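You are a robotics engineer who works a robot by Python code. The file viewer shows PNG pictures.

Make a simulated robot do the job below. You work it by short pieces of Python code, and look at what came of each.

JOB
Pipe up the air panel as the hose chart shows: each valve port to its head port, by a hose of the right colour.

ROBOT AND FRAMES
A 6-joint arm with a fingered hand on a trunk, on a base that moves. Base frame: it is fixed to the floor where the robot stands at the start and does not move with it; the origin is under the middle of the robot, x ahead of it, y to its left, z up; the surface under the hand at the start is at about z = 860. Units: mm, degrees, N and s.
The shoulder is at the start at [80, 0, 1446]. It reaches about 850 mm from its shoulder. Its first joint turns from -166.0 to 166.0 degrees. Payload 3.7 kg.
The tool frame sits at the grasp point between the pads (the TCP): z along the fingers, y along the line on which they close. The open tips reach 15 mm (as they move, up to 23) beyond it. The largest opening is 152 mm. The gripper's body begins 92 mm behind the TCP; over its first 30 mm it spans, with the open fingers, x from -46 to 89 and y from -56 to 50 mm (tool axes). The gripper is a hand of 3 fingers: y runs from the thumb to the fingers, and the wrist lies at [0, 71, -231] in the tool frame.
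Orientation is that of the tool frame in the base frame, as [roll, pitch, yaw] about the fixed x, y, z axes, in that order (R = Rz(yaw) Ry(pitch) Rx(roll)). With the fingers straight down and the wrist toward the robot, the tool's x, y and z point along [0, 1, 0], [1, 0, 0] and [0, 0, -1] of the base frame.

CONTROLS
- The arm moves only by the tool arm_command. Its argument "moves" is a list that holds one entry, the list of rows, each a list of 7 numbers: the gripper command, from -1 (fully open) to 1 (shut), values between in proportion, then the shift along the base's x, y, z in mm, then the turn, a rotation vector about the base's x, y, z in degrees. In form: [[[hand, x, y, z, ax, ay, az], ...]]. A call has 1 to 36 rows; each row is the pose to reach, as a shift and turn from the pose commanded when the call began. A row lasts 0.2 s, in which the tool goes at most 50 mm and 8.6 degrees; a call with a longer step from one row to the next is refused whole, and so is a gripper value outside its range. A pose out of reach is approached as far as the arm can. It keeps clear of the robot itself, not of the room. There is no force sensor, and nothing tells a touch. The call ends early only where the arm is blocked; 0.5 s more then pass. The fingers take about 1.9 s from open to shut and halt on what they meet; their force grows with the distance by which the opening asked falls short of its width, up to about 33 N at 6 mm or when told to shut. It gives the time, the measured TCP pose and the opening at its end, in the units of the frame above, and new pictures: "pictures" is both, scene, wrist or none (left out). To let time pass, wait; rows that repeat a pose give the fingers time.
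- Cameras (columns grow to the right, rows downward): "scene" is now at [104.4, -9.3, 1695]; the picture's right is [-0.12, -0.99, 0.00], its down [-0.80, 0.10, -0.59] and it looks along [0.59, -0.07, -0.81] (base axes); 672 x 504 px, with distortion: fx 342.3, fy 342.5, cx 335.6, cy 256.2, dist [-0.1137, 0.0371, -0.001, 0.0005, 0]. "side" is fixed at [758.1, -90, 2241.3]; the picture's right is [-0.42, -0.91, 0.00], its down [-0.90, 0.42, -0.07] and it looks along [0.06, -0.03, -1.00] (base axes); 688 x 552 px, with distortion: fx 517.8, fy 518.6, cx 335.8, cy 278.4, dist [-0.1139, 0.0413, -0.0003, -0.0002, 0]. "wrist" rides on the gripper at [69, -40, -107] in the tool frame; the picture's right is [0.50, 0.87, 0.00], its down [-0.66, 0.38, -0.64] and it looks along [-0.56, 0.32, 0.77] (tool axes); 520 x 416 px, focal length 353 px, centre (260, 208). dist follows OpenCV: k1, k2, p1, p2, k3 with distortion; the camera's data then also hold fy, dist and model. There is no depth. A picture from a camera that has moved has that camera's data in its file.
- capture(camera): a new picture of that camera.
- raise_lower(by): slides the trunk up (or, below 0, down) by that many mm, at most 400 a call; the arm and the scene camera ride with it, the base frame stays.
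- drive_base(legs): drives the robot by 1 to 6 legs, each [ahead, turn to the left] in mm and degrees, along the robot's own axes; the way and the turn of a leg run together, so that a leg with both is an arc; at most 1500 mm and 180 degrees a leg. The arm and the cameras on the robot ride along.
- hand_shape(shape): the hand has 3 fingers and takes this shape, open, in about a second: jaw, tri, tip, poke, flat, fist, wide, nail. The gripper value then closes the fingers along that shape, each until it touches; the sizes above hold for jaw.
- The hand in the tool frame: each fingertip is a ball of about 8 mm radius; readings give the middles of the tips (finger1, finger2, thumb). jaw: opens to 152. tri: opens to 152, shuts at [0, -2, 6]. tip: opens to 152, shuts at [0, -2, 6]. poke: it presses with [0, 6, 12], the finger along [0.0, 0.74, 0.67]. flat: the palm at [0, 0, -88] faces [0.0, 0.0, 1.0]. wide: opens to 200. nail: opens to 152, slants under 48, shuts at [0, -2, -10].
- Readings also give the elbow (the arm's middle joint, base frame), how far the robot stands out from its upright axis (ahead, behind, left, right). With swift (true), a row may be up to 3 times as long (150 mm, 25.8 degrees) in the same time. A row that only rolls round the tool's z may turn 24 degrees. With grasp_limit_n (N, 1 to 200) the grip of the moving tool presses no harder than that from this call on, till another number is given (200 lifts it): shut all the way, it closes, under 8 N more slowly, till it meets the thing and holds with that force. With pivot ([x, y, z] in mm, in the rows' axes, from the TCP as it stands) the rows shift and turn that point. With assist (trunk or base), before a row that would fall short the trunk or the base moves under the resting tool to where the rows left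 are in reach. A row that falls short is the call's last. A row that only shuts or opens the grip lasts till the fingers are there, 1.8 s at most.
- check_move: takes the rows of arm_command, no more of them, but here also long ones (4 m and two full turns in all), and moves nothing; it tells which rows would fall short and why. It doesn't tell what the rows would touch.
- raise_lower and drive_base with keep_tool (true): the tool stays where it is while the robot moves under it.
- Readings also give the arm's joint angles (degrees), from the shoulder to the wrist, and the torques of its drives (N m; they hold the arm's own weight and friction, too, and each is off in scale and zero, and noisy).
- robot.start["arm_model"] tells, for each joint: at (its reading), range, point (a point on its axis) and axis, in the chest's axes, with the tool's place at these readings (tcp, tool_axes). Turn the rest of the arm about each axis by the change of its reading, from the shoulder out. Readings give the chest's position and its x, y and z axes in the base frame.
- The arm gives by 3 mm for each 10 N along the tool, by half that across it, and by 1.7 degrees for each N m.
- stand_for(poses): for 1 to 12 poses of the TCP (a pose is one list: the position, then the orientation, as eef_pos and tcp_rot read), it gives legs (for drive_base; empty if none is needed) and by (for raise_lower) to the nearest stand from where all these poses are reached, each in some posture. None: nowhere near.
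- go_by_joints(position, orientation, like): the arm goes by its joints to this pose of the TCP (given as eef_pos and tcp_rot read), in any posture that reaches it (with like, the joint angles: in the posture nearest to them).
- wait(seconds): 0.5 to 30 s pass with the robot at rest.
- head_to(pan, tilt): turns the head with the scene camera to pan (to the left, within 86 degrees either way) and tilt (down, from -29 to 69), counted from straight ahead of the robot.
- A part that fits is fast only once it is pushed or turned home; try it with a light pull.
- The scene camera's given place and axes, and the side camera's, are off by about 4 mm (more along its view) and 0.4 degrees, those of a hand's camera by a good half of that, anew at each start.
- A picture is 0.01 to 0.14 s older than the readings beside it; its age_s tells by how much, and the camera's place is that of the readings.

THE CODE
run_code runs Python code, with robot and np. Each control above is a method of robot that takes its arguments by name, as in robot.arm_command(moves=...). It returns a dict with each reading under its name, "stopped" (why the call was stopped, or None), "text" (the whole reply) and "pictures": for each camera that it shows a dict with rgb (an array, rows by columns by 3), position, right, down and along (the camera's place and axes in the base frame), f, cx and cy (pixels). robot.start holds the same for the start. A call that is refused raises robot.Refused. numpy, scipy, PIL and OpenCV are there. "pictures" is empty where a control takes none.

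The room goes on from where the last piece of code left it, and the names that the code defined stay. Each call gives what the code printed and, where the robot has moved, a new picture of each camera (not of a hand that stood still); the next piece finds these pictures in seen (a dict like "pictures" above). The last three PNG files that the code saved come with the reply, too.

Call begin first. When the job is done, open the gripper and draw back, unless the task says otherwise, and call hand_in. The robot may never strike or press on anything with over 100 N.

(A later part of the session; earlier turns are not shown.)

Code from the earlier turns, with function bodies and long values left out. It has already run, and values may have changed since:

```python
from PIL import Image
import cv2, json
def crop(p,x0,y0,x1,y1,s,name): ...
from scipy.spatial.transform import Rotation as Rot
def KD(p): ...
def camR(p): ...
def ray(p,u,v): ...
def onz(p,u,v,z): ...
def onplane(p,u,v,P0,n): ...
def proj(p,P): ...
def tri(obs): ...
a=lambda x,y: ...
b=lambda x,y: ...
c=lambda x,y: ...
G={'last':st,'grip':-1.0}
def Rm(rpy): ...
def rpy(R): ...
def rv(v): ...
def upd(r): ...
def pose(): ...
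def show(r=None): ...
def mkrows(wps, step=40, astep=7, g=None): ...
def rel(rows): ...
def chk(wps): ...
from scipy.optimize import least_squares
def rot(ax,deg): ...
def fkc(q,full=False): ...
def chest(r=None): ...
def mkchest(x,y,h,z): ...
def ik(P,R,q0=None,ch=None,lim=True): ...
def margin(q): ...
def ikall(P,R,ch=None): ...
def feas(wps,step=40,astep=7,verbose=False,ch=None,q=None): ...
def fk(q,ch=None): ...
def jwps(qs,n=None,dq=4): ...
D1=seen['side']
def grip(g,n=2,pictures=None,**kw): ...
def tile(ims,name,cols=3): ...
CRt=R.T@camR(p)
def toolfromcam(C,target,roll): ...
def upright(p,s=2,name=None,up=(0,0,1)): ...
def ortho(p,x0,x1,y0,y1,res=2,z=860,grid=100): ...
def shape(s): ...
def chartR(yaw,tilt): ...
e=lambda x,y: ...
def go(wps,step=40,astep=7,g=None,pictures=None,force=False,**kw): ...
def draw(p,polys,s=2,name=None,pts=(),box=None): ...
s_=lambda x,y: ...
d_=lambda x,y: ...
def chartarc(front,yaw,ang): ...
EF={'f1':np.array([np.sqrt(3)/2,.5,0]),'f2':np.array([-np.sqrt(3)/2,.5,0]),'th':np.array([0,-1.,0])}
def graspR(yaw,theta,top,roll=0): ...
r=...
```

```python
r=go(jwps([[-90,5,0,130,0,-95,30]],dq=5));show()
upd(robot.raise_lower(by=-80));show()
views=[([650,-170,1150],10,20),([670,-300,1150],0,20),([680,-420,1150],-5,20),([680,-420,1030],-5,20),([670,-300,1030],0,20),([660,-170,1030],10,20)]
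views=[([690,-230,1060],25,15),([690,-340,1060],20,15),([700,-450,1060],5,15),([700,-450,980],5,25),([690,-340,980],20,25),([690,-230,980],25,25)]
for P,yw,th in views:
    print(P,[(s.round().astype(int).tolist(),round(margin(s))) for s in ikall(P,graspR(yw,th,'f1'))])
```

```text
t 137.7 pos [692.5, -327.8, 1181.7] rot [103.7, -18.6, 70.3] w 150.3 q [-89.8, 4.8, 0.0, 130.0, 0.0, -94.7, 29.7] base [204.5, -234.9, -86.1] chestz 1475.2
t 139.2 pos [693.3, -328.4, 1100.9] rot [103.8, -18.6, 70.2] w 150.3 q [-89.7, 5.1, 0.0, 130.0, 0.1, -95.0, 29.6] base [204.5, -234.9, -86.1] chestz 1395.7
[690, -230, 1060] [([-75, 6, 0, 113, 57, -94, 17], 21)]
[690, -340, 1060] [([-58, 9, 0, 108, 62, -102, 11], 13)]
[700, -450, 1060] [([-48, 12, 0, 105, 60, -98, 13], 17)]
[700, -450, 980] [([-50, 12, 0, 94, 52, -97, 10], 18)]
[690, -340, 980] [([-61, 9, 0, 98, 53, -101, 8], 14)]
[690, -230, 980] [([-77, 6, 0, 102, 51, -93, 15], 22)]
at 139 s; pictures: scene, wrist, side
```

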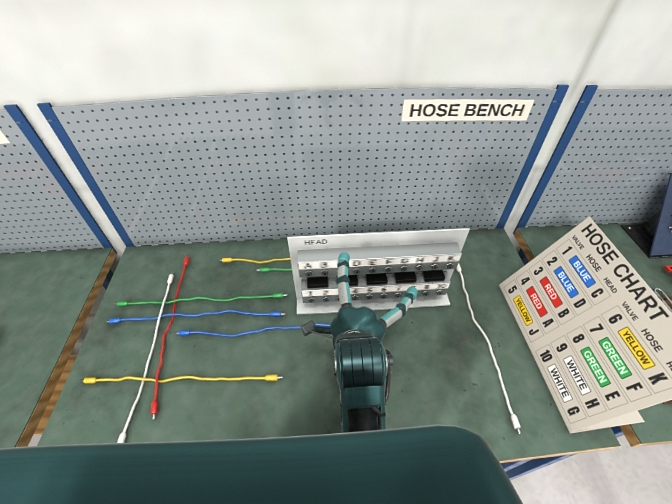

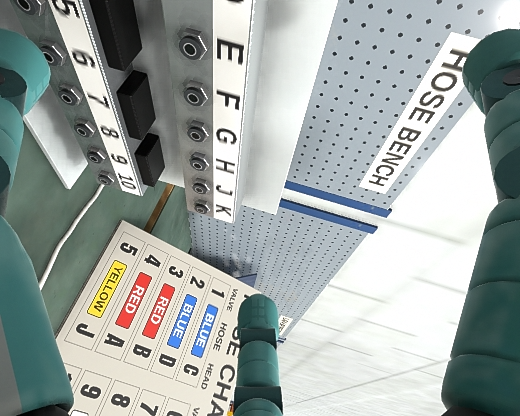

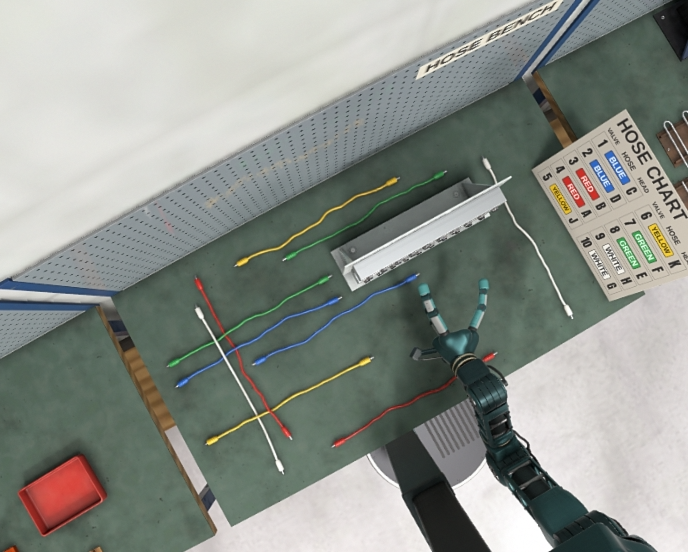

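```python
ZT=856.
PYAW=3.5;PA=rv([0,0,PYAW])@np.array([1.,0,0]);PL=rv([0,0,PYAW])@np.array([0,1.,0]);UP=np.array([0,0,1.])
PO=np.array([812.,-368,ZT])  # middle of block faces at bench level
def boxd(X,c,R,h):
    Q=np.abs((X-c)@R)-h
    return np.linalg.norm(np.maximum(Q,0),axis=1)+np.minimum(Q.max(1),0)
RP=rv([0,0,PYAW])
def obstacles():
    O={'headblk':(PO+RP@[20,0,176],RP,np.array([20,196,28.])),'valveblk':(PO+RP@[20,0,76],RP,np.array([20,196,42.])),
       'plate':(PO+RP@[43,0,123],RP,np.array([4,216,124.])),'pbase':(PO+RP@[53,0,2],RP,np.array([62,216,3.])),
       'peg':(np.array([1130.,-200,1100]),RP,np.array([38,2000,420.])),'table':(np.array([745.,-200,ZT-50]),RP,np.array([350,2000,50.]))}
    if G.get('chartparked',True):
        O['chart']=(np.array([682.,-812,986]),rv([0,0,-86])@rv([0,30.4,0]),np.array([4,212,152.]))
    return O
def spheres(P,R,r=20,q=None,ch=None):
    S=[];names=[]
    for k,e_ in EF.items():
        tip=e_*r+[0,0,6];kn=e_*(41+0.45*(r-6))+[0,0,-39-0.1*(r-6)];ba=e_*33+[0,0,-92]
        for t in (0,.33,.66): S.append(np.r_[tip+(kn-tip)*t,8 if t==0 else 10]);names.append(k+('tip' if t==0 else ''))
        for t in (0,.5,1): S.append(np.r_[kn+(ba-kn)*t,11]);names.append(k)
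    for s,n in [([0,0,-118,48],'palm'),([76,-44,-116,22],'cam'),([0,26,-177,42],'neck'),([0,71,-231,58],'wrist')]: S.append(np.array(s,float));names.append(n)
    S=np.array(S);X=P+S[:,:3]@R.T;rad=S[:,3]
    if q is not None:
        C,CR=ch or chest();_,_,pts,_=fkc(q,True);pts=C+pts@CR.T
        ex=[pts[2]+(pts[4]-pts[2])*t for t in (0,.33,.66)]+[pts[1]+(pts[2]-pts[1])*.6]
        X=np.vstack([X,ex]);rad=np.r_[rad,72,60,55,70];names+=['elbow','fore','fore','upper']
    return X,rad,names
def clear(P,R,r=20,q=None,ch=None,skiptips=False):
    X,rad,names=spheres(P,R,r,q,ch);best=(1e9,'','')
    for k,(c_,Rb,h) in obstacles().items():
        d=boxd(X,c_,Rb,h)-rad
        if skiptips: d=np.where([n.endswith('tip') for n in names],1e9,d)
        i=int(d.argmin())
        if d[i]<best[0]: best=(round(float(d[i]),1),k,names[i])
    return best
def g2r(g): return 8+38*(1-g)
def feas(wps,step=40,astep=7,verbose=False,ch=None,q=None,g=None):
    rows=mkrows(wps,step,astep,g); q=np.array(G['last']['joint angles'] if q is None else q); worst=1e9;we=0;mj=0;cl=(1e9,)
    for g_,P,R in rows:
        qn,e=ik(P,R,q,ch); mj=max(mj,abs(qn-q).max()); q=qn; worst=min(worst,margin(q)); we=max(we,e)
        cl=min(cl,clear(P,R,g2r(g_),q,ch))
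        if verbose: print(P,q,round(e,1))
    return dict(margin=round(float(worst),1),err=round(float(we),1),maxjump=round(float(mj),1),q=q,clear=cl)
def go(wps,step=40,astep=7,g=None,pictures=None,force=False,minclear=8,**kw):
    f=feas(wps,step,astep,g=g)
    if (f['err']>3 or f['clear'][0]<minclear or f['maxjump']>40) and not force:
        raise Exception('infeasible %s'%f)
    rows=mkrows(wps,step,astep,g)
    while rows:
        R0=pose()[1];n=0
        while n<min(34,len(rows)) and np.degrees(Rot.from_matrix(rows[n][2]@R0.T).magnitude())<140: n+=1
        ch,rows=rows[:n],rows[n:]
        k=dict(kw)
        if pictures and not rows: k['pictures']=pictures
        r=upd(robot.arm_command(moves=[rel(ch)],**k)); G['grip']=ch[-1][0]
        if r.get('stopped') or 'out of reach' in r['text']:
            print([l for l in r['text'].split('\n') if 'reach' in l or 'block' in l]); G['fail']=True
            raise Exception('move failed')
    G['fail']=False
    return r
def snap(cam='wrist',settle=0.5):
    r=upd(robot.wait(seconds=settle)) if settle else G['last']
    r2=robot.capture(camera=cam);upd(r2)
    p=dict(r2['pictures'][cam]);p['P'],p['R']=pose();p['tips']=np.array(G['last']['fingertips']);p['base']=G['last']['robot x, y, heading']
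    return p
views=[([700,-230,1050],25,10),([705,-340,1050],20,10),([715,-450,1050],10,10),([705,-450,975],5,22),([695,-340,975],15,22),([690,-230,975],22,22),([690,-150,1000],10,22)]
V=[]
for P,yw,th in views:
    w=[(P,graspR(yw,th,'f1'))];print(feas(w))
    go(w);V.append(snap())
print(robot.capture(camera='wrist').keys())
tile([v['rgb'] for v in V],'a.png',3)
```

```text
{'margin': 17.3, 'err': 0.0, 'maxjump': 8.0, 'q': array([-74.2,   5. ,   0. , 107.1,  59.9, -87.8,   8.9]), 'clear': (70.0, 'headblk', 'f2tip')}
{'margin': 19.0, 'err': 0.0, 'maxjump': 5.6, 'q': array([-58.5,   9.1,   0. , 101.7,  63.7, -96. ,   3.1]), 'clear': (72.8, 'headblk', 'f2tip')}
{'margin': 18.6, 'err': 0.0, 'maxjump': 4.1, 'q': array([-47.6,  14.5,   0. ,  94.2,  63.7, -95.8,   0.7]), 'clear': (80.4, 'headblk', 'f2tip')}
{'margin': 20.5, 'err': 0.0, 'maxjump': 5.1, 'q': array([-50.3,  12. ,   0. ,  91. ,  53.9, -93. ,   5.8]), 'clear': (66.8, 'headblk', 'f1tip')}
{'margin': 21.7, 'err': 0.0, 'maxjump': 4.0, 'q': array([-61.7,   6.4,   0. ,  98.5,  53.7, -93. ,   8.2]), 'clear': (67.6, 'headblk', 'f1tip')}
{'margin': 23.8, 'err': 0.0, 'maxjump': 5.4, 'q': array([-77.2,   3.8,   0. , 101.8,  51.4, -86.8,  13.7]), 'clear': (69.5, 'table', 'thtip')}
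{'margin': 34.6, 'err': 0.0, 'maxjump': 10.4, 'q': array([-99.2,   1.3,   0. , 110.3,  34.2, -68.9,  41.8]), 'clear': (66.5, 'headblk', 'f1tip')}
dict_keys(['stopped', 'text', 'taken', 'pictures'])
at 151 s; pictures: scene, wrist, side, a.png
```

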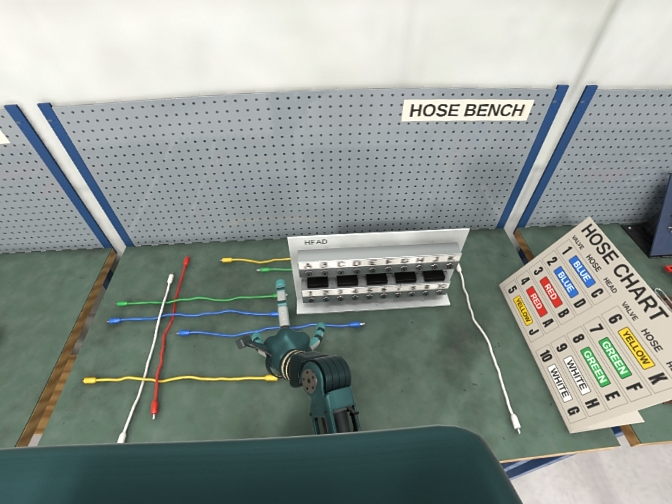

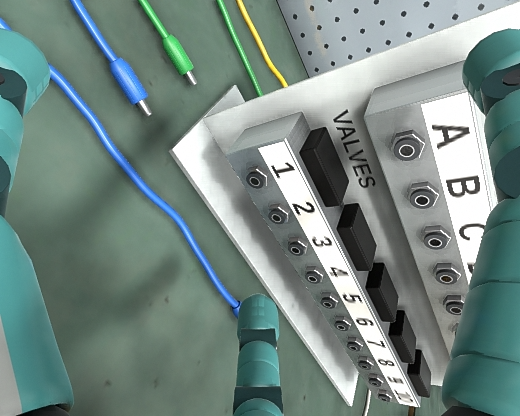

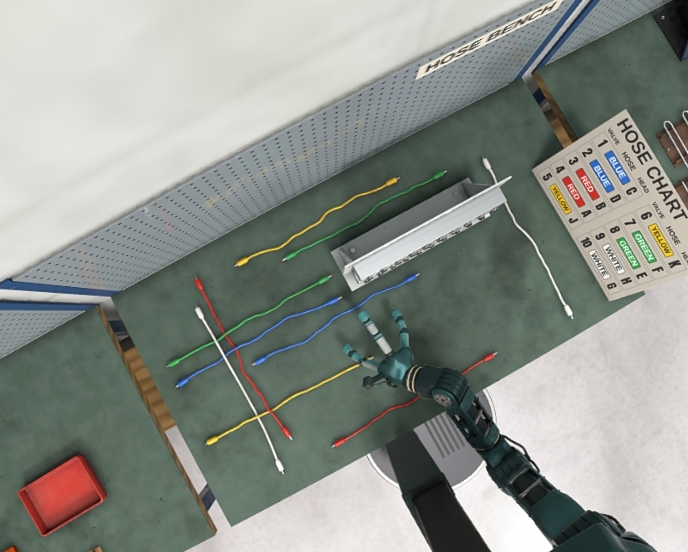

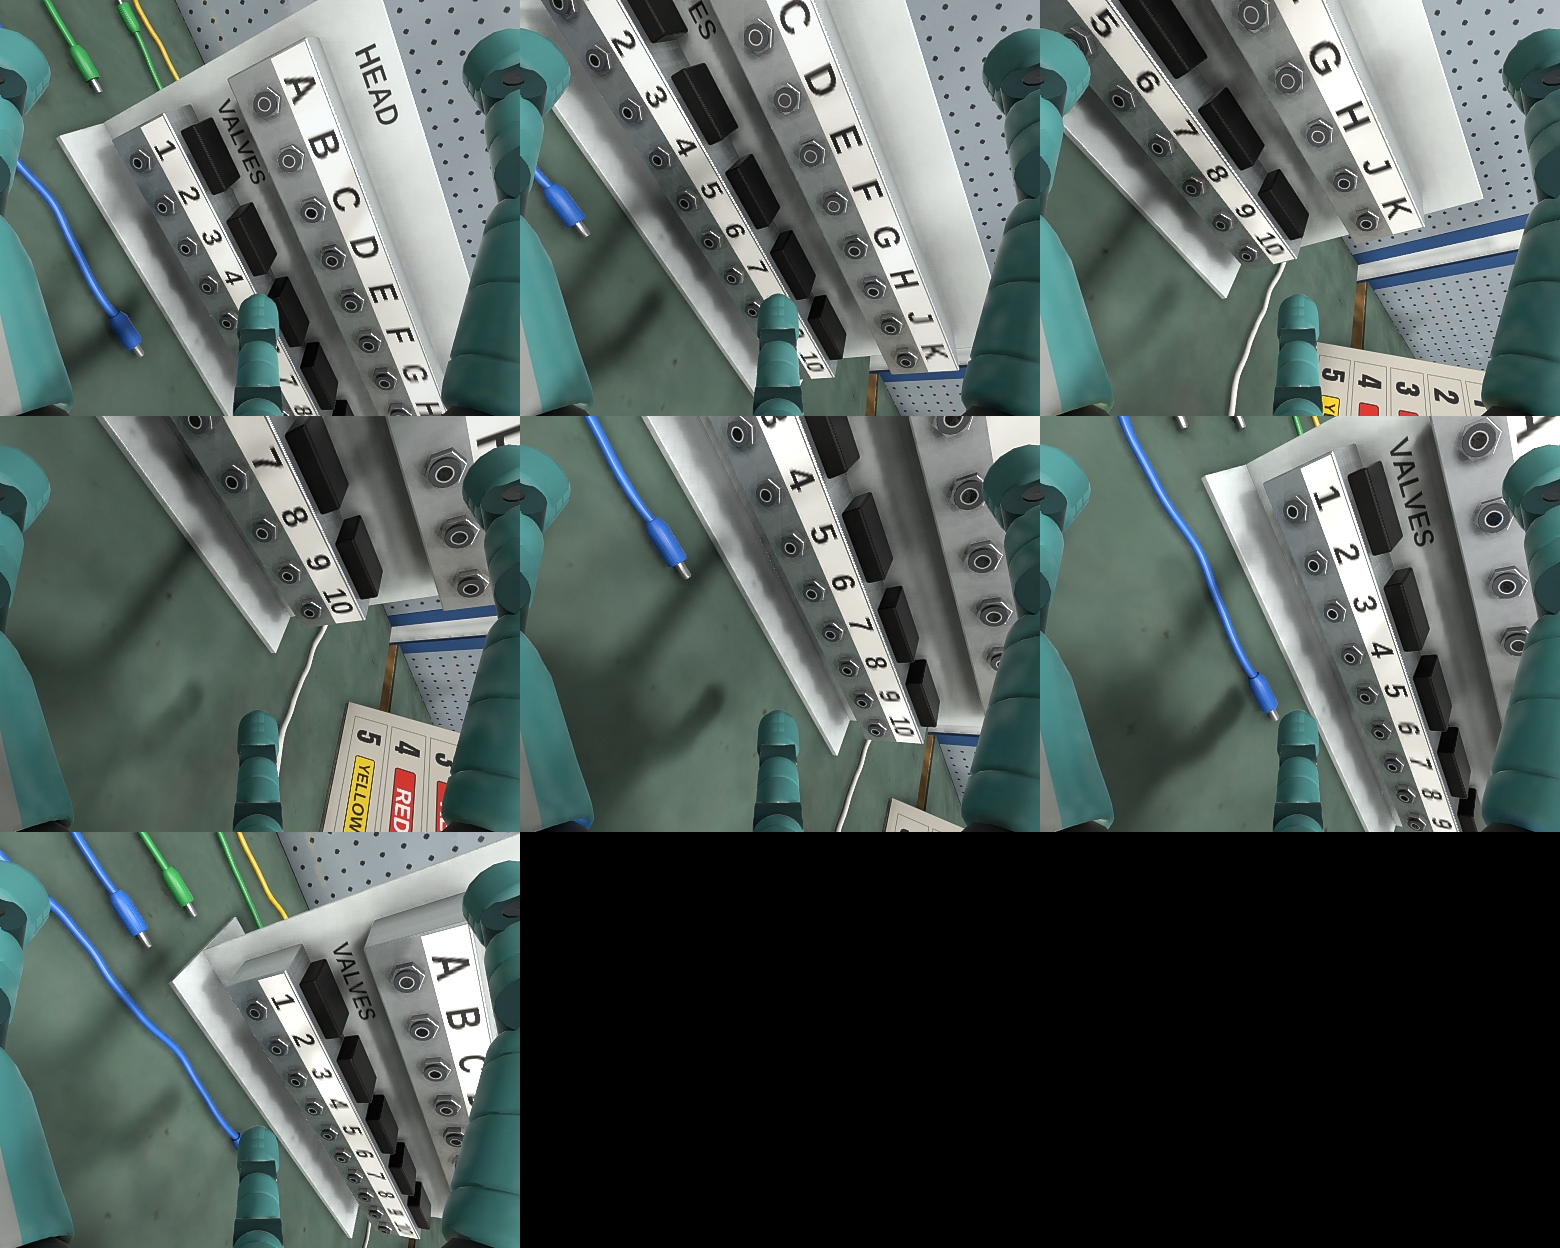

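```python
from scipy import ndimage as ndi
man={0:{'1':(140,162),'2':(162,206),'3':(185,248),'4':(207,286),'A':(265,104),'B':(289,161),'C':(311,213),'D':(331,260),'E':(351,303)},
1:{'2':(75,60),'3':(108,112),'4':(138,159),'5':(165,202),'C':(237,38),'D':(265,100),'E':(290,156),'G':(335,249),'K':(386,360)},
2:{'6':(79,100),'7':(117,147),'8':(152,188),'10':(208,254),'G':(247,81),'H':(278,136),'K':(327,223)},
3:{'7':(232,66),'8':(263,116),'10':(310,195),'H':(444,58),'K':(471,171)},
6:{'1':(255,180),'2':(277,216),'3':(296,248),'A':(407,150),'B':(422,200),'C':(435,241)}}
HN='ABCDEFGHJK';NAMES=[str(i) for i in range(1,11)]+list(HN)
def portpos(n,g):
    x,y,z,yaw,pitch,gap,dx=g
    i=NAMES.index(n);row=i//10;k=i%10
    return np.array([x,y,z])+rv([0,0,yaw])@np.array([dx*row,(4.5-k)*pitch,gap*row])
def res0(g): return np.concatenate([proj(V[i],portpos(n,g))[0]-uv for i,d in man.items() for n,uv in d.items()])
s=least_squares(res0,[805,-368,915,3.5,38,110,0]);PG=s.x;print(np.round(PG,2).tolist(),np.std(s.fun))
def zoomport(p,P,half=14,s=10):
    u,v=proj(p,P)[0];M=np.array([[s,0,(half-u)*s],[0,s,(half-v)*s]],float)
    return cv2.warpAffine(p['rgb'],M,(2*half*s,2*half*s),flags=cv2.INTER_CUBIC)
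def rectify(p,C,ex,ey,half=(15,15),s=10):
    xs=np.arange(-half[0],half[0],1/s);ys=np.arange(half[1],-half[1],-1/s);X,Y=np.meshgrid(xs,ys)
    Pw=C+X.reshape(-1,1)*ex+Y.reshape(-1,1)*ey;uv=fproj(p,Pw).astype(np.float32)
    return cv2.remap(p['rgb'],uv[:,0].reshape(X.shape),uv[:,1].reshape(X.shape),cv2.INTER_CUBIC)
def fproj(p,Pw):
    Q=(np.atleast_2d(Pw)-p['position'])@camR(p);K,D=KD(p)
    x=Q[:,0]/Q[:,2];y=Q[:,1]/Q[:,2]
    if 'dist' in p:
        r2=x*x+y*y;k=1+D[0]*r2+D[1]*r2*r2+D[4]*r2**3
        x,y=x*k+2*D[2]*x*y+D[3]*(r2+2*x*x),y*k+D[2]*(r2+2*y*y)+2*D[3]*x*y
    return np.stack([K[0,0]*x+K[0,2],K[1,1]*y+K[1,2]],1)
proj=lambda p,P:fproj(p,np.array(P,float))
tile([rectify(V[i],portpos(n,PG),-PL,UP) for i,n in [(0,'A'),(0,'C'),(0,'1'),(3,'H'),(5,'B'),(5,'1'),(6,'A'),(6,'1')]],'a.png',4)
```

```text
[800.09, -368.25, 921.26, 3.76, 37.82, 109.59, 0.0] 0.9013614565331777
at 151 s; pictures: a.png
```

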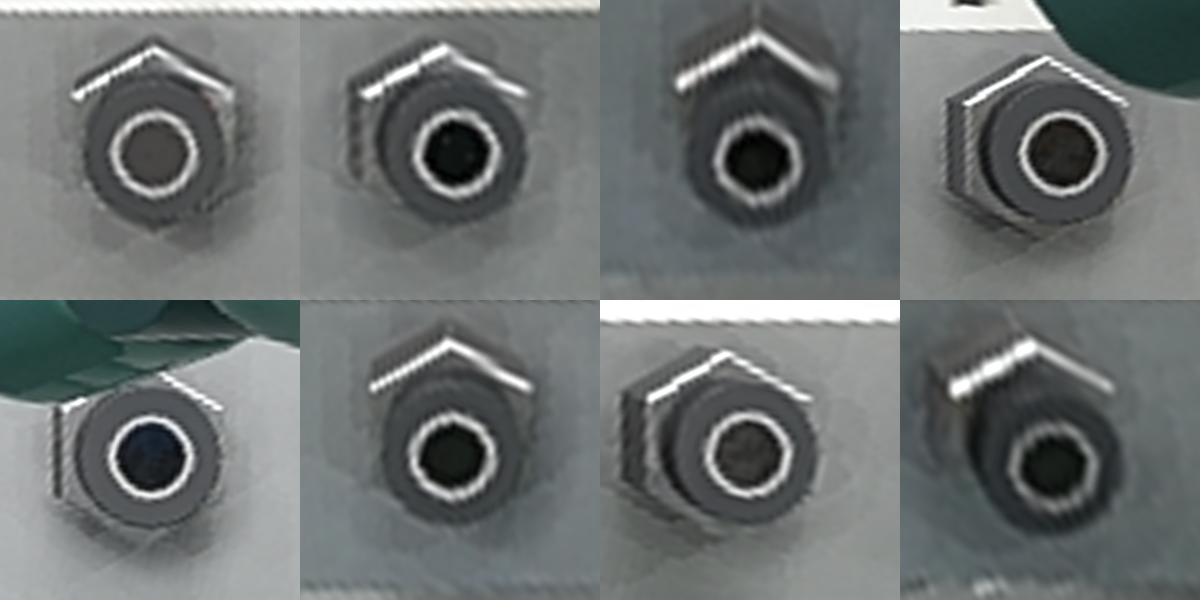

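```python
def setaxes():
    global PA,PL,PYAW
    PYAW=PG[3];PA=rv([0,0,PYAW])@np.array([1.,0,0]);PL=rv([0,0,PYAW])@np.array([0,1.,0])
setaxes()
yy,xx=np.mgrid[-33:34,-33:34]/5.;rr=np.hypot(xx,yy)
gs=lambda r0,s:np.exp(-(rr-r0)**2/(2*s*s))
RT=gs(3.9,.45)/gs(3.9,.45).sum()-0.65*gs(5.6,.45)/gs(5.6,.45).sum()-0.35*gs(2.2,.45)/gs(2.2,.45).sum()
def findring(p,C,search=5):
    h=search+6.8
    u,v=proj(p,C)[0]
    if not(10<u<p['rgb'].shape[1]-10 and 10<v<p['rgb'].shape[0]-10) or (C-p['position'])@camR(p)[:,2]<30: return None
    im=rectify(p,C,-PL,UP,(h,h),5).astype(np.float32);g=im.min(2)
    cc=cv2.matchTemplate(g,RT.astype(np.float32),cv2.TM_CCOEFF_NORMED)
    j,i=np.unravel_index(cc.argmax(),cc.shape)
    if i in(0,cc.shape[1]-1) or j in(0,cc.shape[0]-1): return None
    di=(cc[j,i-1]-cc[j,i+1])/(2*(cc[j,i-1]-2*cc[j,i]+cc[j,i+1]));dj=(cc[j-1,i]-cc[j+1,i])/(2*(cc[j-1,i]-2*cc[j,i]+cc[j+1,i]))
    x=-h+(i+di+33)/5;y=h-(j+dj+33)/5
    return proj(p,C-PL*x+UP*y)[0],float(cc[j,i]),(x,y)
OBS=[]
for i,v in enumerate(V):
    s=''
    for n in NAMES:
        f=findring(v,portpos(n,PG))
        if f: 
            s+='%s:%.2f '%(n,f[1])
            if f[1]>0.62: OBS.append((i,n,f[0]))
    print(i,s)
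print(len(OBS))
def adjcam(p,ex,dp=np.zeros(6)):
    # ex: correction of the camera in its own frame; dp: pose noise in the base frame about the TCP
    Rc=camR(p);pos=p['position']+Rc@ex[:3];Rc=Rc@rv(ex[3:6])
    Rn=rv(dp[3:]);P=p.get('P',p['position']);pos=P+Rn@(pos-P)+dp[:3];Rc=Rn@Rc
    q=dict(p);q.update(position=pos,right=Rc[:,0],down=Rc[:,1],along=Rc[:,2]);return q
def resb(x):
    g=np.r_[x[:6],0];ex=x[6:12];dps=x[12:].reshape(-1,6);cs=[adjcam(v,ex,d) for v,d in zip(V,dps)]
    r=[(proj(cs[i],portpos(n,g))[0]-uv)/0.25 for i,n,uv in OBS]
    return np.concatenate(r+[ex[:3]/2,ex[3:]/0.25,(dps[:,:3]/0.6).ravel(),(dps[:,3:]/0.15).ravel()])
s=least_squares(resb,np.r_[PG[:6],np.zeros(6+6*len(V))],loss='soft_l1')
np.set_printoptions(precision=2)
print(s.x[:6],s.x[6:12]);print(s.x[12:].reshape(-1,6));print(np.std(s.fun[:2*len(OBS)])*.25)
print(np.sqrt(np.diag(np.linalg.inv(s.jac.T@s.jac)))[:12])
for v in V: print(v['R'].T@(v['position']-v['P']),np.degrees(Rot.from_matrix(CRt.T@v['R'].T@camR(v)).as_rotvec()))
```

```text
0 1:0.86 2:0.88 3:0.86 4:0.87 5:0.84 6:0.17 A:0.79 B:0.78 C:0.79 D:0.79 E:0.79 F:0.75 G:0.77 
1 2:0.84 3:0.85 4:0.87 5:0.85 6:0.83 7:0.84 8:0.82 10:0.20 C:0.77 D:0.76 E:0.77 F:0.78 G:0.81 H:0.81 J:0.77 K:0.73 
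2 5:0.20 6:0.86 7:0.85 8:0.79 9:0.78 10:0.82 F:0.69 G:0.74 H:0.81 J:0.81 K:0.81 
3 7:0.82 8:0.88 9:0.86 10:0.81 H:0.67 J:0.68 K:0.74 
4 3:0.83 4:0.85 5:0.87 6:0.88 7:0.86 8:0.81 9:0.79 10:0.77 E:0.63 F:0.66 G:0.72 H:0.24 J:0.23 K:0.04 
5 1:0.85 2:0.86 3:0.87 4:0.87 5:0.82 6:0.79 7:0.80 8:0.77 A:0.63 B:0.67 C:0.69 D:0.64 G:0.18 
6 1:0.83 2:0.85 3:0.82 4:0.81 5:0.71 6:0.71 9:0.15 10:0.17 A:0.76 B:0.78 C:0.79 D:0.78 E:0.69 F:0.08 H:0.06 J:0.06 
78
[ 800.28 -366.78  921.42    3.6    37.87  109.77] [-0.52 -0.65  0.27  0.29  0.18  0.06]
[[-0.1   0.5   0.01  0.1  -0.02  0.05]
 [ 0.28 -0.15  0.37 -0.   -0.02 -0.05]
 [ 0.04 -0.55 -0.94 -0.13 -0.01 -0.03]
 [-0.07  0.91  0.11 -0.02 -0.    0.04]
 [-0.06 -0.46 -0.82  0.06  0.01 -0.11]
 [-0.75  0.39  0.75 -0.04  0.03  0.03]
 [ 0.54 -0.34  0.09  0.03 -0.05  0.08]]
0.04089872704824818
[1.77 2.   1.79 0.16 0.12 0.37 1.84 1.57 1.5  0.15 0.09 0.1 ]
[  68.61  -41.48 -106.4 ] [-0.28  0.02 -0.06]
[  70.12  -41.55 -107.59] [-0.09 -0.04  0.13]
[  69.85  -41.35 -107.78] [ 0.02 -0.07  0.13]
[  68.36  -39.06 -107.66] [-0.22  0.03  0.02]
[  69.75  -39.78 -106.86] [-0.11 -0.04 -0.07]
[  69.14  -40.07 -105.07] [-0.07  0.08  0.1 ]
[  69.06  -40.81 -107.18] [-0.25 -0.01 -0.02]
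at 151 s; pictures: none, as the robot has not moved
```

```python
def resb2(x): return resb(np.r_[x[:4],38,110,x[4:]])
s=least_squares(resb2,np.r_[s.x[:4],s.x[6:]],loss='soft_l1')
print(s.x[:4],s.x[4:10]);print(s.x[10:].reshape(-1,6));print(np.std(s.fun[:2*len(OBS)])*.25)
PG=np.r_[s.x[:4],38,110,0];EX=s.x[4:10];setaxes()
CP=np.array([69.28,-40.,-107.]);z_=np.array([-0.5567,0.3214,0.766]);x_=np.array([.5,.866,0]);CRt=np.array([x_,np.cross(z_,x_),z_]).T
U,_,Vt=np.linalg.svd(CRt);CRt=U@Vt
go([([640,-200,1050],graspR(-10,35,'f1'))])
upd(robot.drive_base(legs=[[-190,0]]));show()
print(onz(D1,492,355,864),onz(D1,486,357.5,864))
w=[([560,-300,1020],graspR(-60,45,'f1')),([475,-390,950],graspR(-80,45,'f1'))]
print(feas(w,g=0.4))
```

```text
[ 801.26 -366.78  921.64    3.63] [-0.32 -1.25  0.13  0.31  0.24  0.07]
[[-0.13  0.61  0.05  0.1  -0.01  0.06]
 [ 0.22 -0.38  0.44  0.   -0.02 -0.02]
 [ 0.04 -1.   -0.89 -0.12 -0.02 -0.03]
 [ 0.03  0.47  0.05 -0.01  0.    0.02]
 [-0.08 -0.6  -0.9   0.06 -0.01 -0.13]
 [-0.77  0.51  0.67 -0.06  0.01  0.01]
 [ 0.55  0.08  0.09  0.03 -0.02  0.07]]
0.05242122429406314
t 154.3 pos [626.1, -9.6, 1049.0] rot [144.3, -45.4, 35.0] w 150.3 q [-104.4, 2.5, 0.0, 130.9, 16.1, -90.2, 77.9] base [193.9, -38.2, -86.0] chestz 1395.3
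[ 477.97 -420.46  864.  ] [ 479.   -402.84  864.  ]
{'margin': 10.5, 'err': 0.0, 'maxjump': 5.4, 'q': array([-49.55,  -7.5 ,   0.  , 124.04,  11.07, -78.29,  91.12]), 'clear': (70.9, 'table', 'f2tip')}
at 154 s; pictures: scene, wrist, side
```

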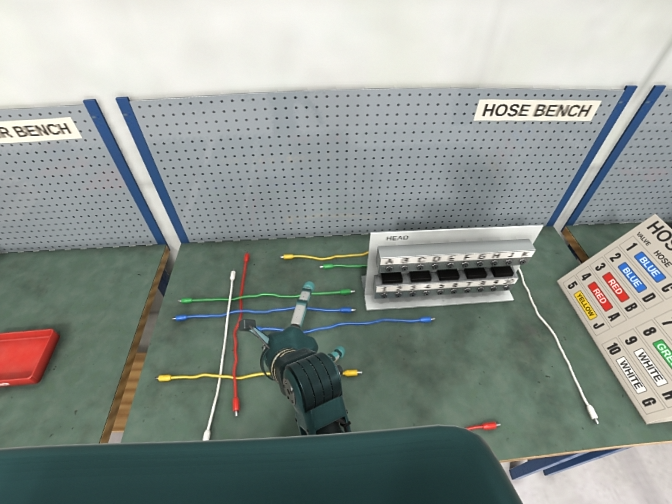

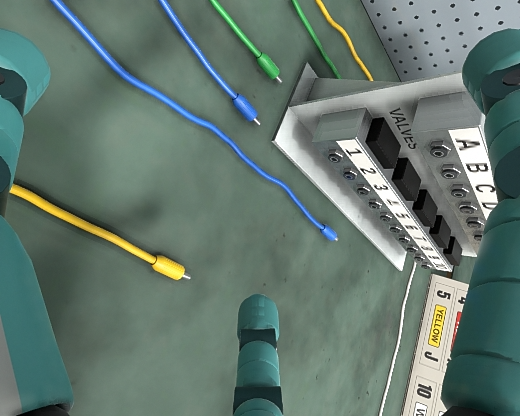

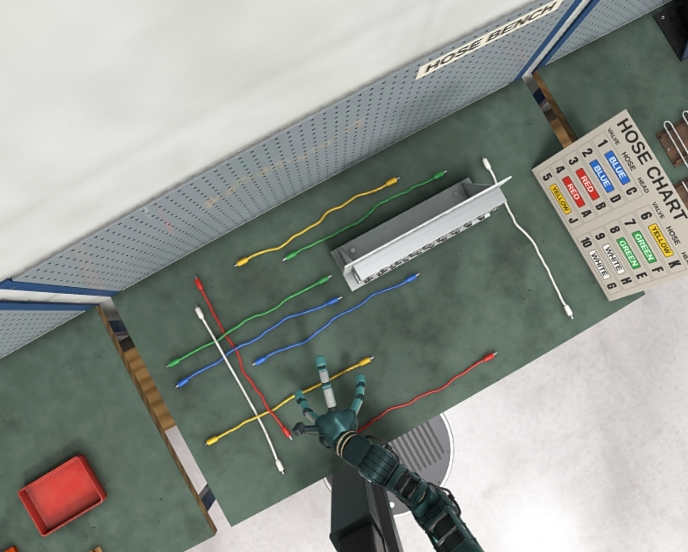

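```python
w=[([560,-300,1020],graspR(-60,45,'f1')),([475,-390,930],graspR(-80,45,'f1'))]
go(w,g=0.0);A1=snap()
go([([478,-402,895],graspR(-90,45,'f1'))]);A2=snap()
go([([490,-425,920],graspR(-45,60,'f1'))]);A3=snap();show()
ims=[]
for A in (A1,A2,A3):
    u,v=proj(A,[478,-415,864])[0];ims.append(np.array(Image.fromarray(A['rgb']).crop((int(u)-65,int(v)-65,int(u)+65,int(v)+65)).resize((520,520),Image.BICUBIC)))
tile([A1['rgb'],A2['rgb'],A3['rgb']]+ims,'a.png',3)
```

```text
t 161.2 pos [489.0, -423.6, 919.2] rot [163.9, -25.9, -11.4] w 75.9 q [-29.5, 8.9, 0.0, 104.9, 37.0, -109.7, 53.4] base [193.9, -38.2, -86.0] chestz 1395.3
at 161 s; pictures: scene, wrist, side, a.png
```

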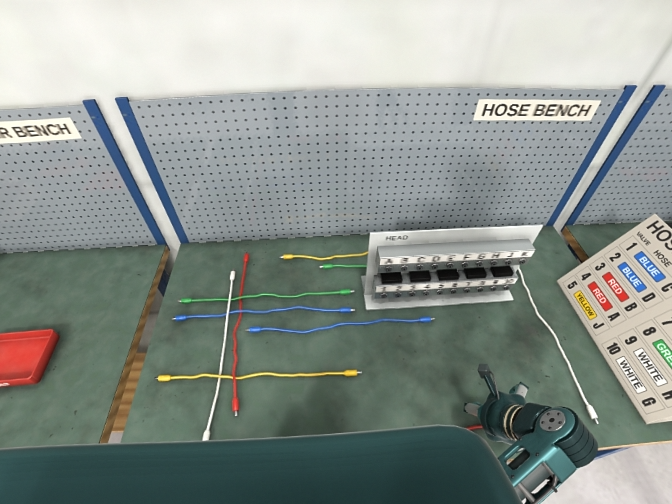

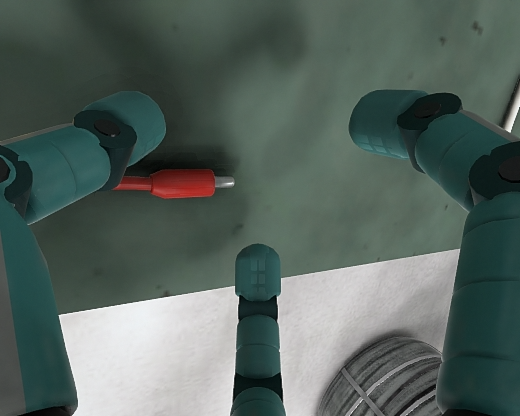

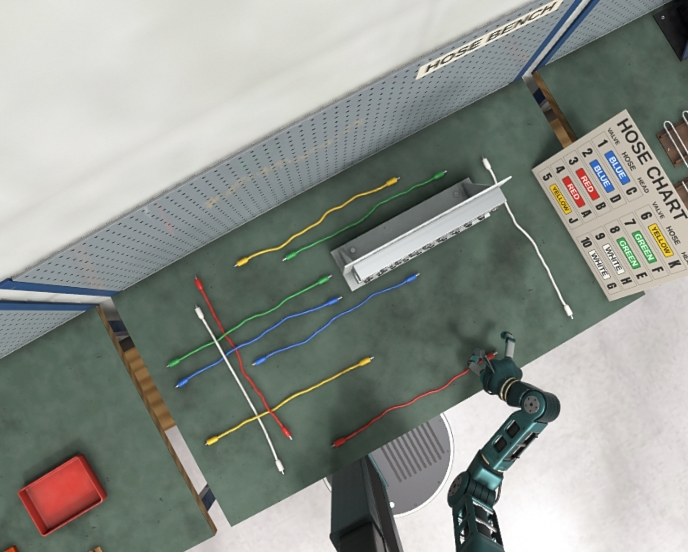

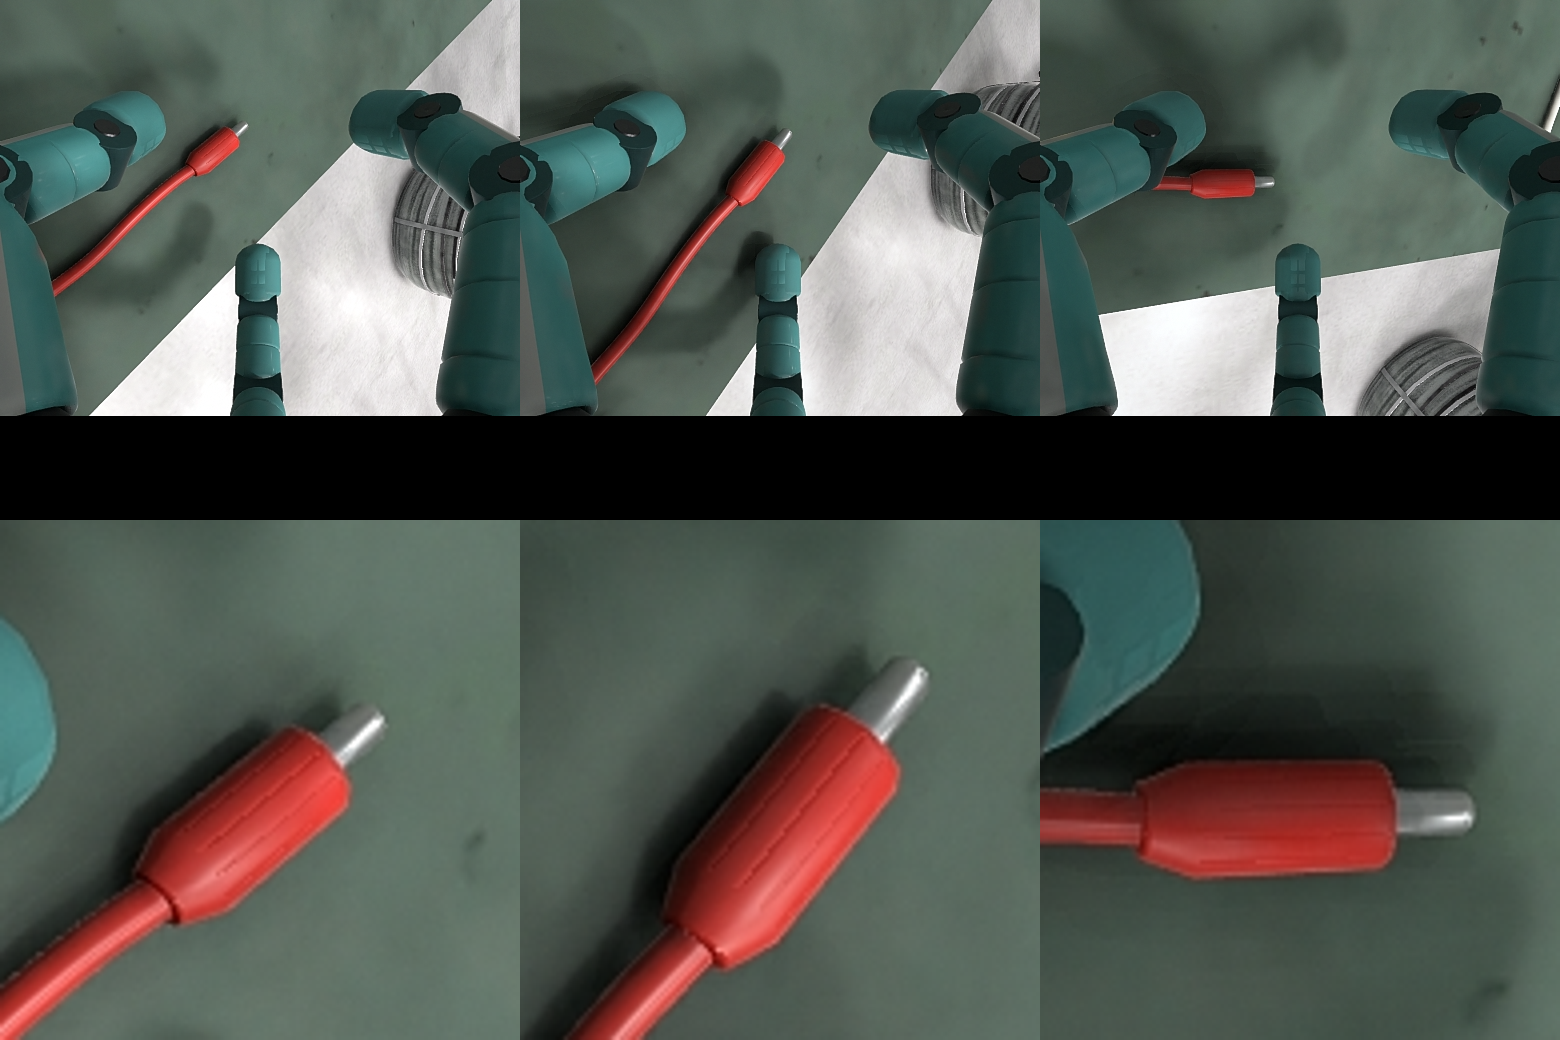

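```python
def cal(p): return adjcam(p,EX)
AA=[cal(A1),cal(A2),cal(A3)];org=[]
for A in (A1,A2,A3):
    u,v=proj(A,[478,-415,864])[0];org.append((int(u)-65,int(v)-65))
def ob(i,x,y): return (AA[i],org[i][0]+(x-520*i)/4-.5+.125,org[i][1]+(y-520)/4-.5+.125)
tip,r1=tri([ob(0,372,718),ob(1,912,672),ob(2,1474,812)]);rear,r2=tri([ob(0,160,897),ob(1,700,940),ob(2,1139,818)])
print(tip,r1,rear,r2,np.linalg.norm(tip-rear))
ax=(tip-rear)/np.linalg.norm(tip-rear);print(ax)
ims=[]
for A in AA:
    vd=tip-A['position'];ey=np.cross(vd,ax);ey/=np.linalg.norm(ey)
    im=rectify(A,tip-ax*25,ax,ey,(35,12),20).copy()
    for k in range(0,1400,100): im[::8,k]=255
    for k in range(40,480,100): im[k,::8]=255
    ims.append(im)
tile(ims,'a.png',1)
```

```text
[ 478.15 -437.66  865.45] [1.11 0.71 0.47] [ 476.72 -394.45  869.37] [0.84 0.99 0.21] 43.40540264960443
[ 0.03 -1.   -0.09]
at 161 s; pictures: a.png
```

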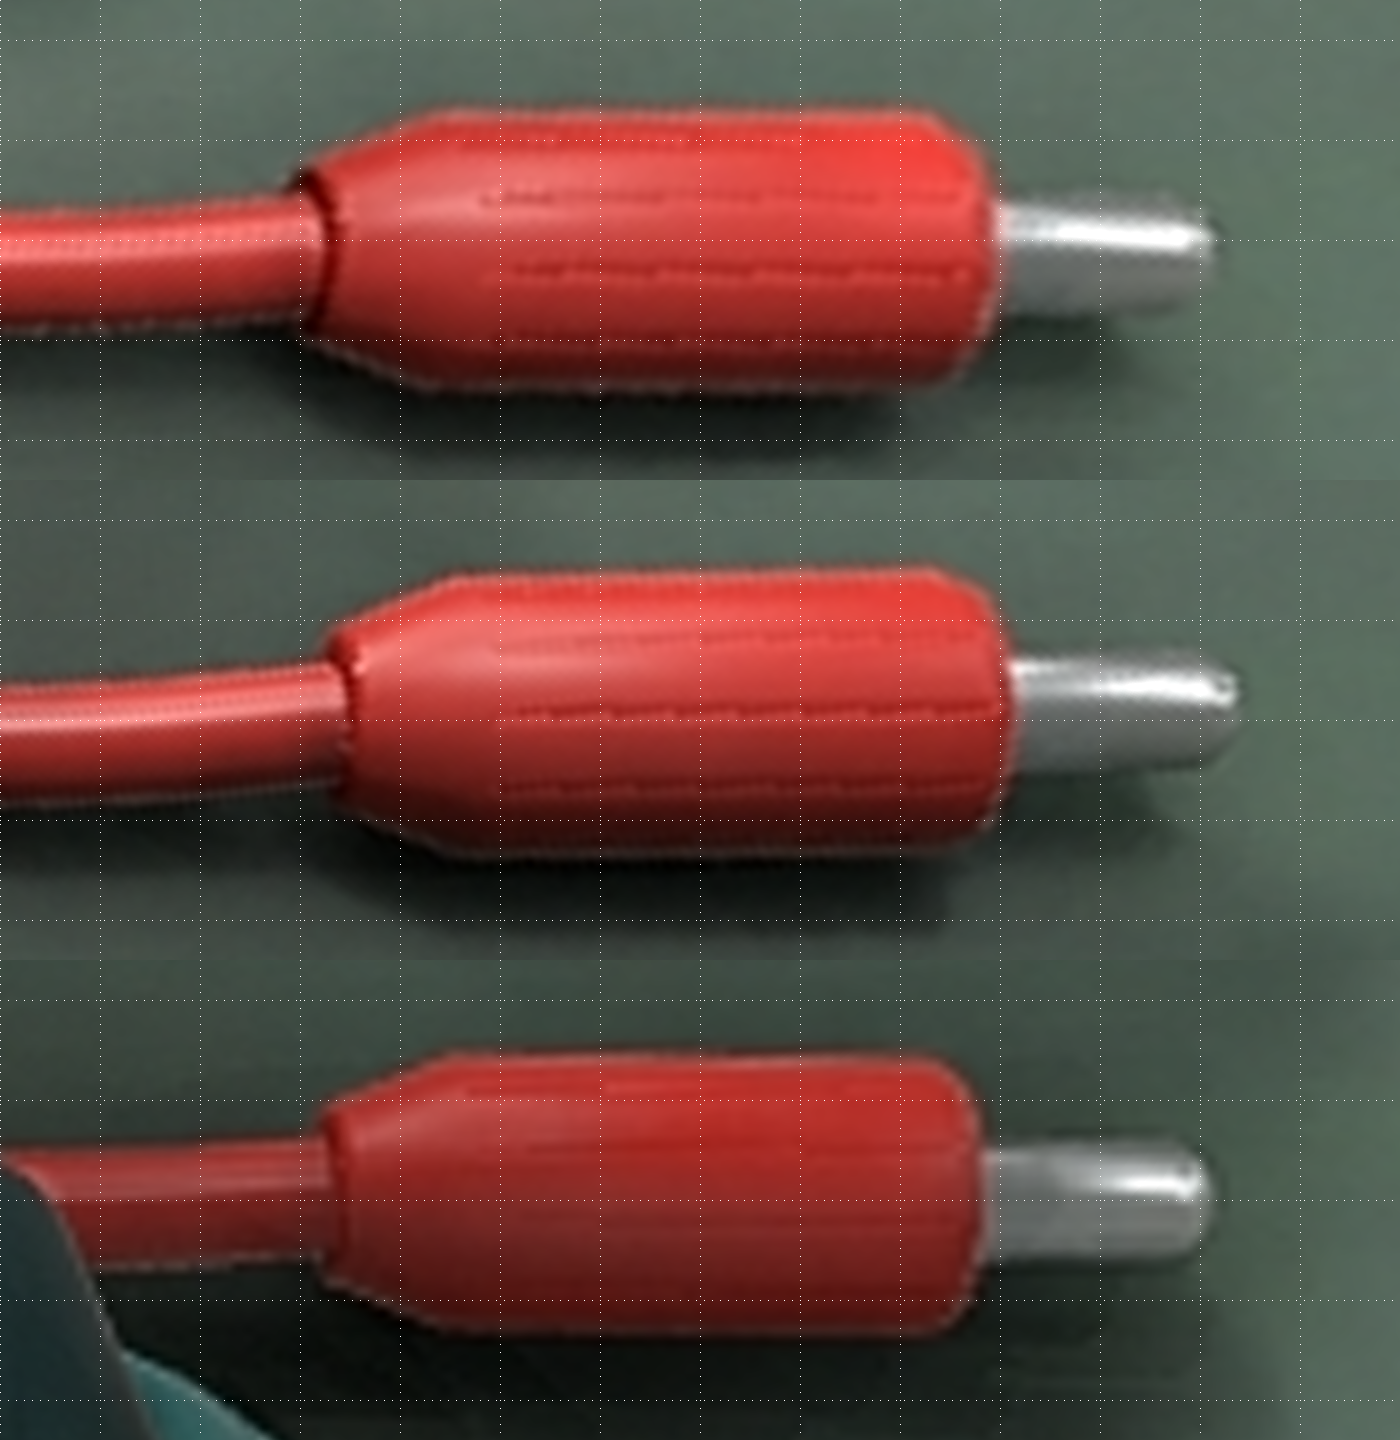

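```python
ZT=860.;PO=np.array([812.,-367,ZT])
def avec(yaw,pitch=0): return np.array([np.cos(np.radians(yaw))*np.cos(np.radians(pitch)),np.sin(np.radians(yaw))*np.cos(np.radians(pitch)),np.sin(np.radians(pitch))])
def grasppose(tip,yaw,theta,top='f1',sg=30,h=9.0):
    R=graspR(yaw,theta,top);c_=np.array([tip[0],tip[1],ZT+h])-avec(yaw)*sg
    return c_-R@(np.array([0,0,6.])-8.66*EF[top]),R
def r2g(r): return 1-(r-8)/38
def tipsworld(r=None):
    r=r or G['last'];return np.array(r['eef_pos'])+np.array(r['fingertips'])@Rm(r['tcp_rot']).T
Pg,Rg=grasppose([478.2,-437.7],-88.2,38)
print(Pg,feas([(Pg+[0,0,25],Rg),(Pg,Rg)],g=r2g(24)))
go([(Pg+[0,0,25],Rg)],g=r2g(24));grip(r2g(24),2);B1=snap();print(tipsworld())
go([(Pg+[0,0,6],Rg)],step=8,minclear=-3);B2=snap();print(tipsworld(),G['last']['joint torques'])
go([(Pg+[0,0,2],Rg)],step=8,minclear=-3);B3=snap();print(tipsworld(),G['last']['joint torques'],B3['tips'])
def zc(p,box=(170,90,350,270),s=3): return np.array(Image.fromarray(p['rgb']).crop(box).resize(((box[2]-box[0])*s,(box[3]-box[1])*s),Image.BICUBIC))
tile([zc(B1),zc(B2),zc(B3)],'a.png',3)
```

```text
[ 477.28 -408.32  879.52] {'margin': 12.2, 'err': 0.0, 'maxjump': 11.4, 'q': array([-55.04,  -8.41,   0.  , 105.32,  -2.76, -53.45, 101.82]), 'clear': (-1.6, 'table', 'f2tip')}
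[[ 477.33 -429.24  921.03]
 [ 456.25 -407.54  892.92]
 [ 498.12 -405.66  892.96]]
[[ 476.54 -427.06  898.8 ]
 [ 455.24 -405.29  870.9 ]
 [ 497.11 -403.47  870.59]] [-0.54, 4.18, 0.67, 3.41, -0.13, 1.14, 0.1]
[[ 477.07 -428.39  898.92]
 [ 456.06 -406.91  870.59]
 [ 497.93 -405.14  870.63]] [-0.8, 3.88, 1.51, 3.59, 0.01, 0.86, 0.14] [[ 20.7  12.7   6.3]
 [-20.6  12.5   6. ]
 [  0.  -24.    5.6]]
at 166 s; pictures: scene, wrist, side, a.png
```

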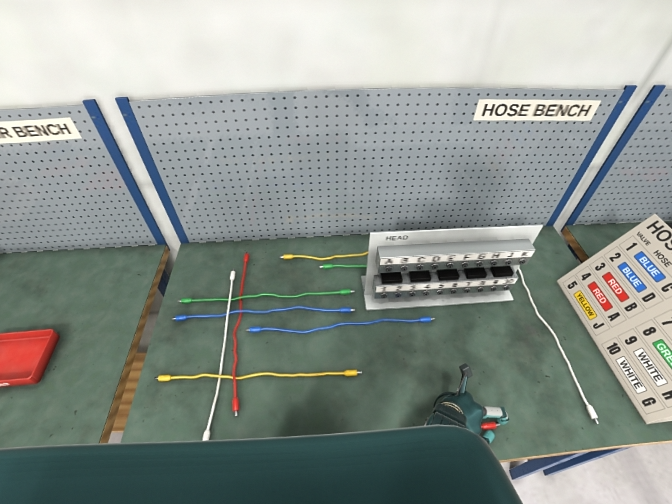

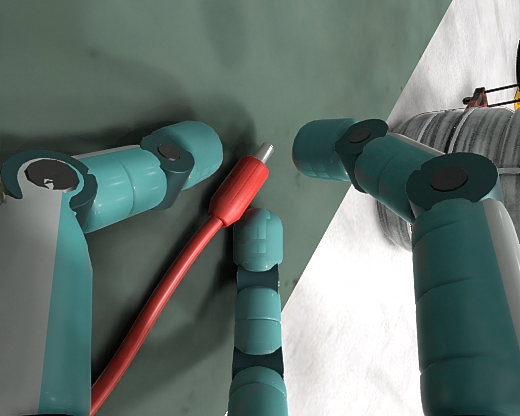

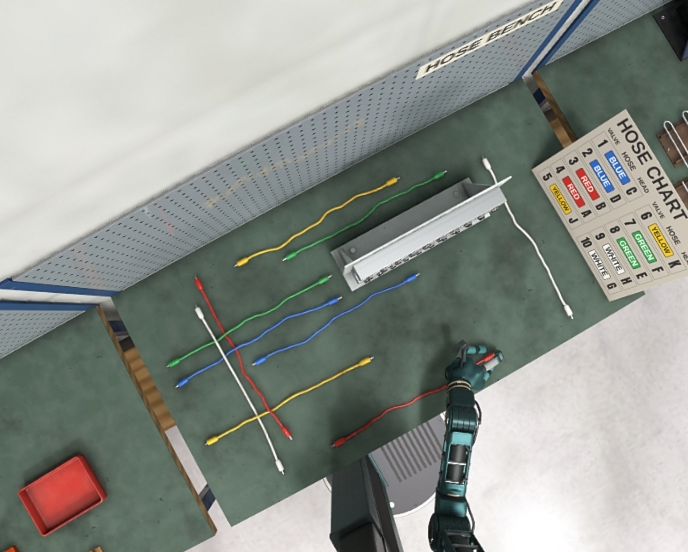

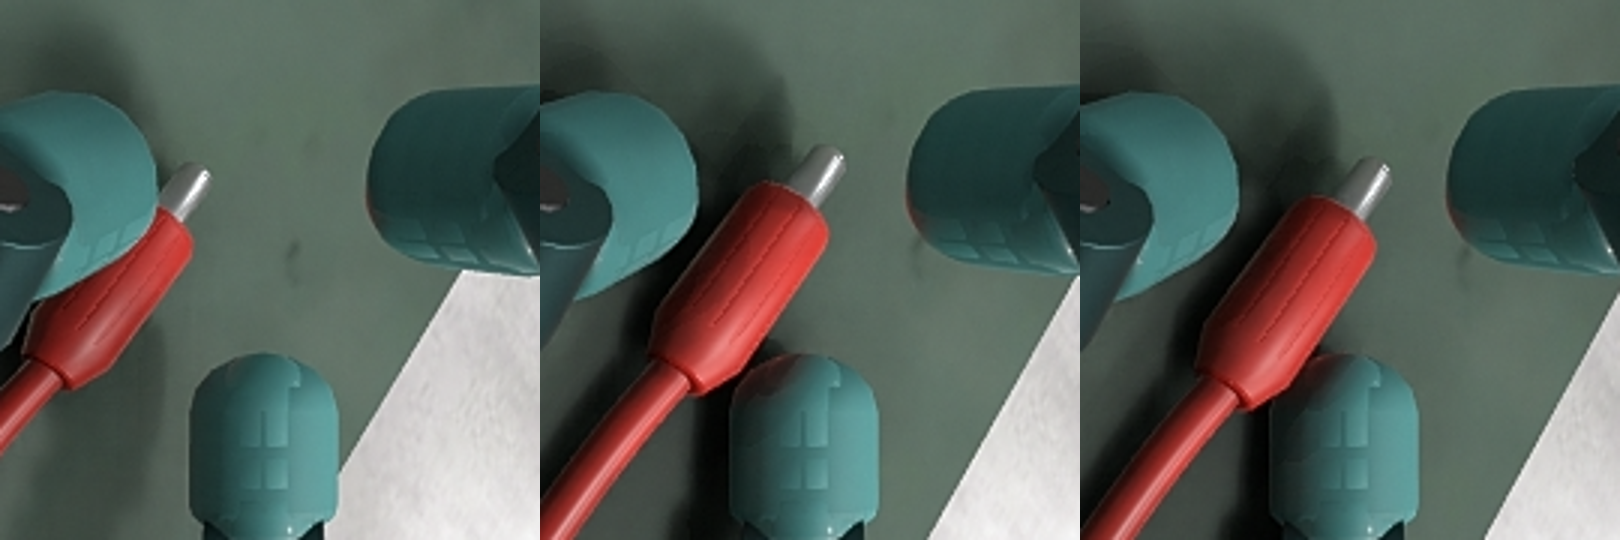

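```python
def delta(d=(0,0,0),rot_=(0,0,0),n=1,g=None,hold=0,**kw):
    g=G['grip'] if g is None else g;d=np.array(d,float);ro=np.array(rot_,float)
    rows=[[float(g)]+list(map(float,d*i/n))+list(map(float,ro*i/n)) for i in range(1,n+1)]
    rows+=[rows[-1]]*hold
    r=upd(robot.arm_command(moves=[rows],**kw));G['grip']=g
    if 'out of reach' in r['text']: print('SHORT',[l for l in r['text'].split('\n') if 'reach' in l])
    return r
grip(1,3,grasp_limit_n=12);C1=snap();show();print(C1['tips'],tipsworld())
delta([0,0,8],n=2);C2=snap();show();print(C2['tips'])
delta([0,0,30],n=4);C3=snap();show();print(C3['tips'])
tile([zc(C1),zc(C2),zc(C3)],'a.png',3)
```

```text
t 168.6 pos [477.0, -408.4, 883.7] rot [147.1, -43.5, -45.0] w 8.2 q [-55.3, -8.4, 0.0, 105.8, -3.4, -53.6, 102.3] base [193.9, -38.3, -86.0] chestz 1395.3
[[  3.4   3.    4.3]
 [ -9.3   5.3   4.8]
 [ -0.1 -12.9   4.7]] [[ 476.28 -414.54  884.6 ]
 [ 467.8  -409.18  876.46]
 [ 488.13 -407.83  875.69]]
t 170.1 pos [477.2, -409.4, 891.3] rot [147.1, -43.4, -44.9] w 7.7 q [-55.3, -8.4, 0.0, 107.6, -3.3, -55.4, 102.2] base [193.9, -38.2, -86.0] chestz 1395.3
[[ 2.9  2.3  4.2]
 [-7.8  3.6  5. ]
 [ 0.4 -9.1  4.4]]
t 172.1 pos [478.9, -409.2, 918.8] rot [147.1, -43.4, -44.9] w 7.6 q [-55.3, -7.9, 0.0, 113.4, -3.1, -61.7, 101.7] base [193.9, -38.2, -86.0] chestz 1395.3
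[[ 2.9  2.3  4.2]
 [-7.8  3.6  5. ]
 [ 0.4 -9.1  4.4]]
at 172 s; pictures: scene, wrist, side, a.png
```

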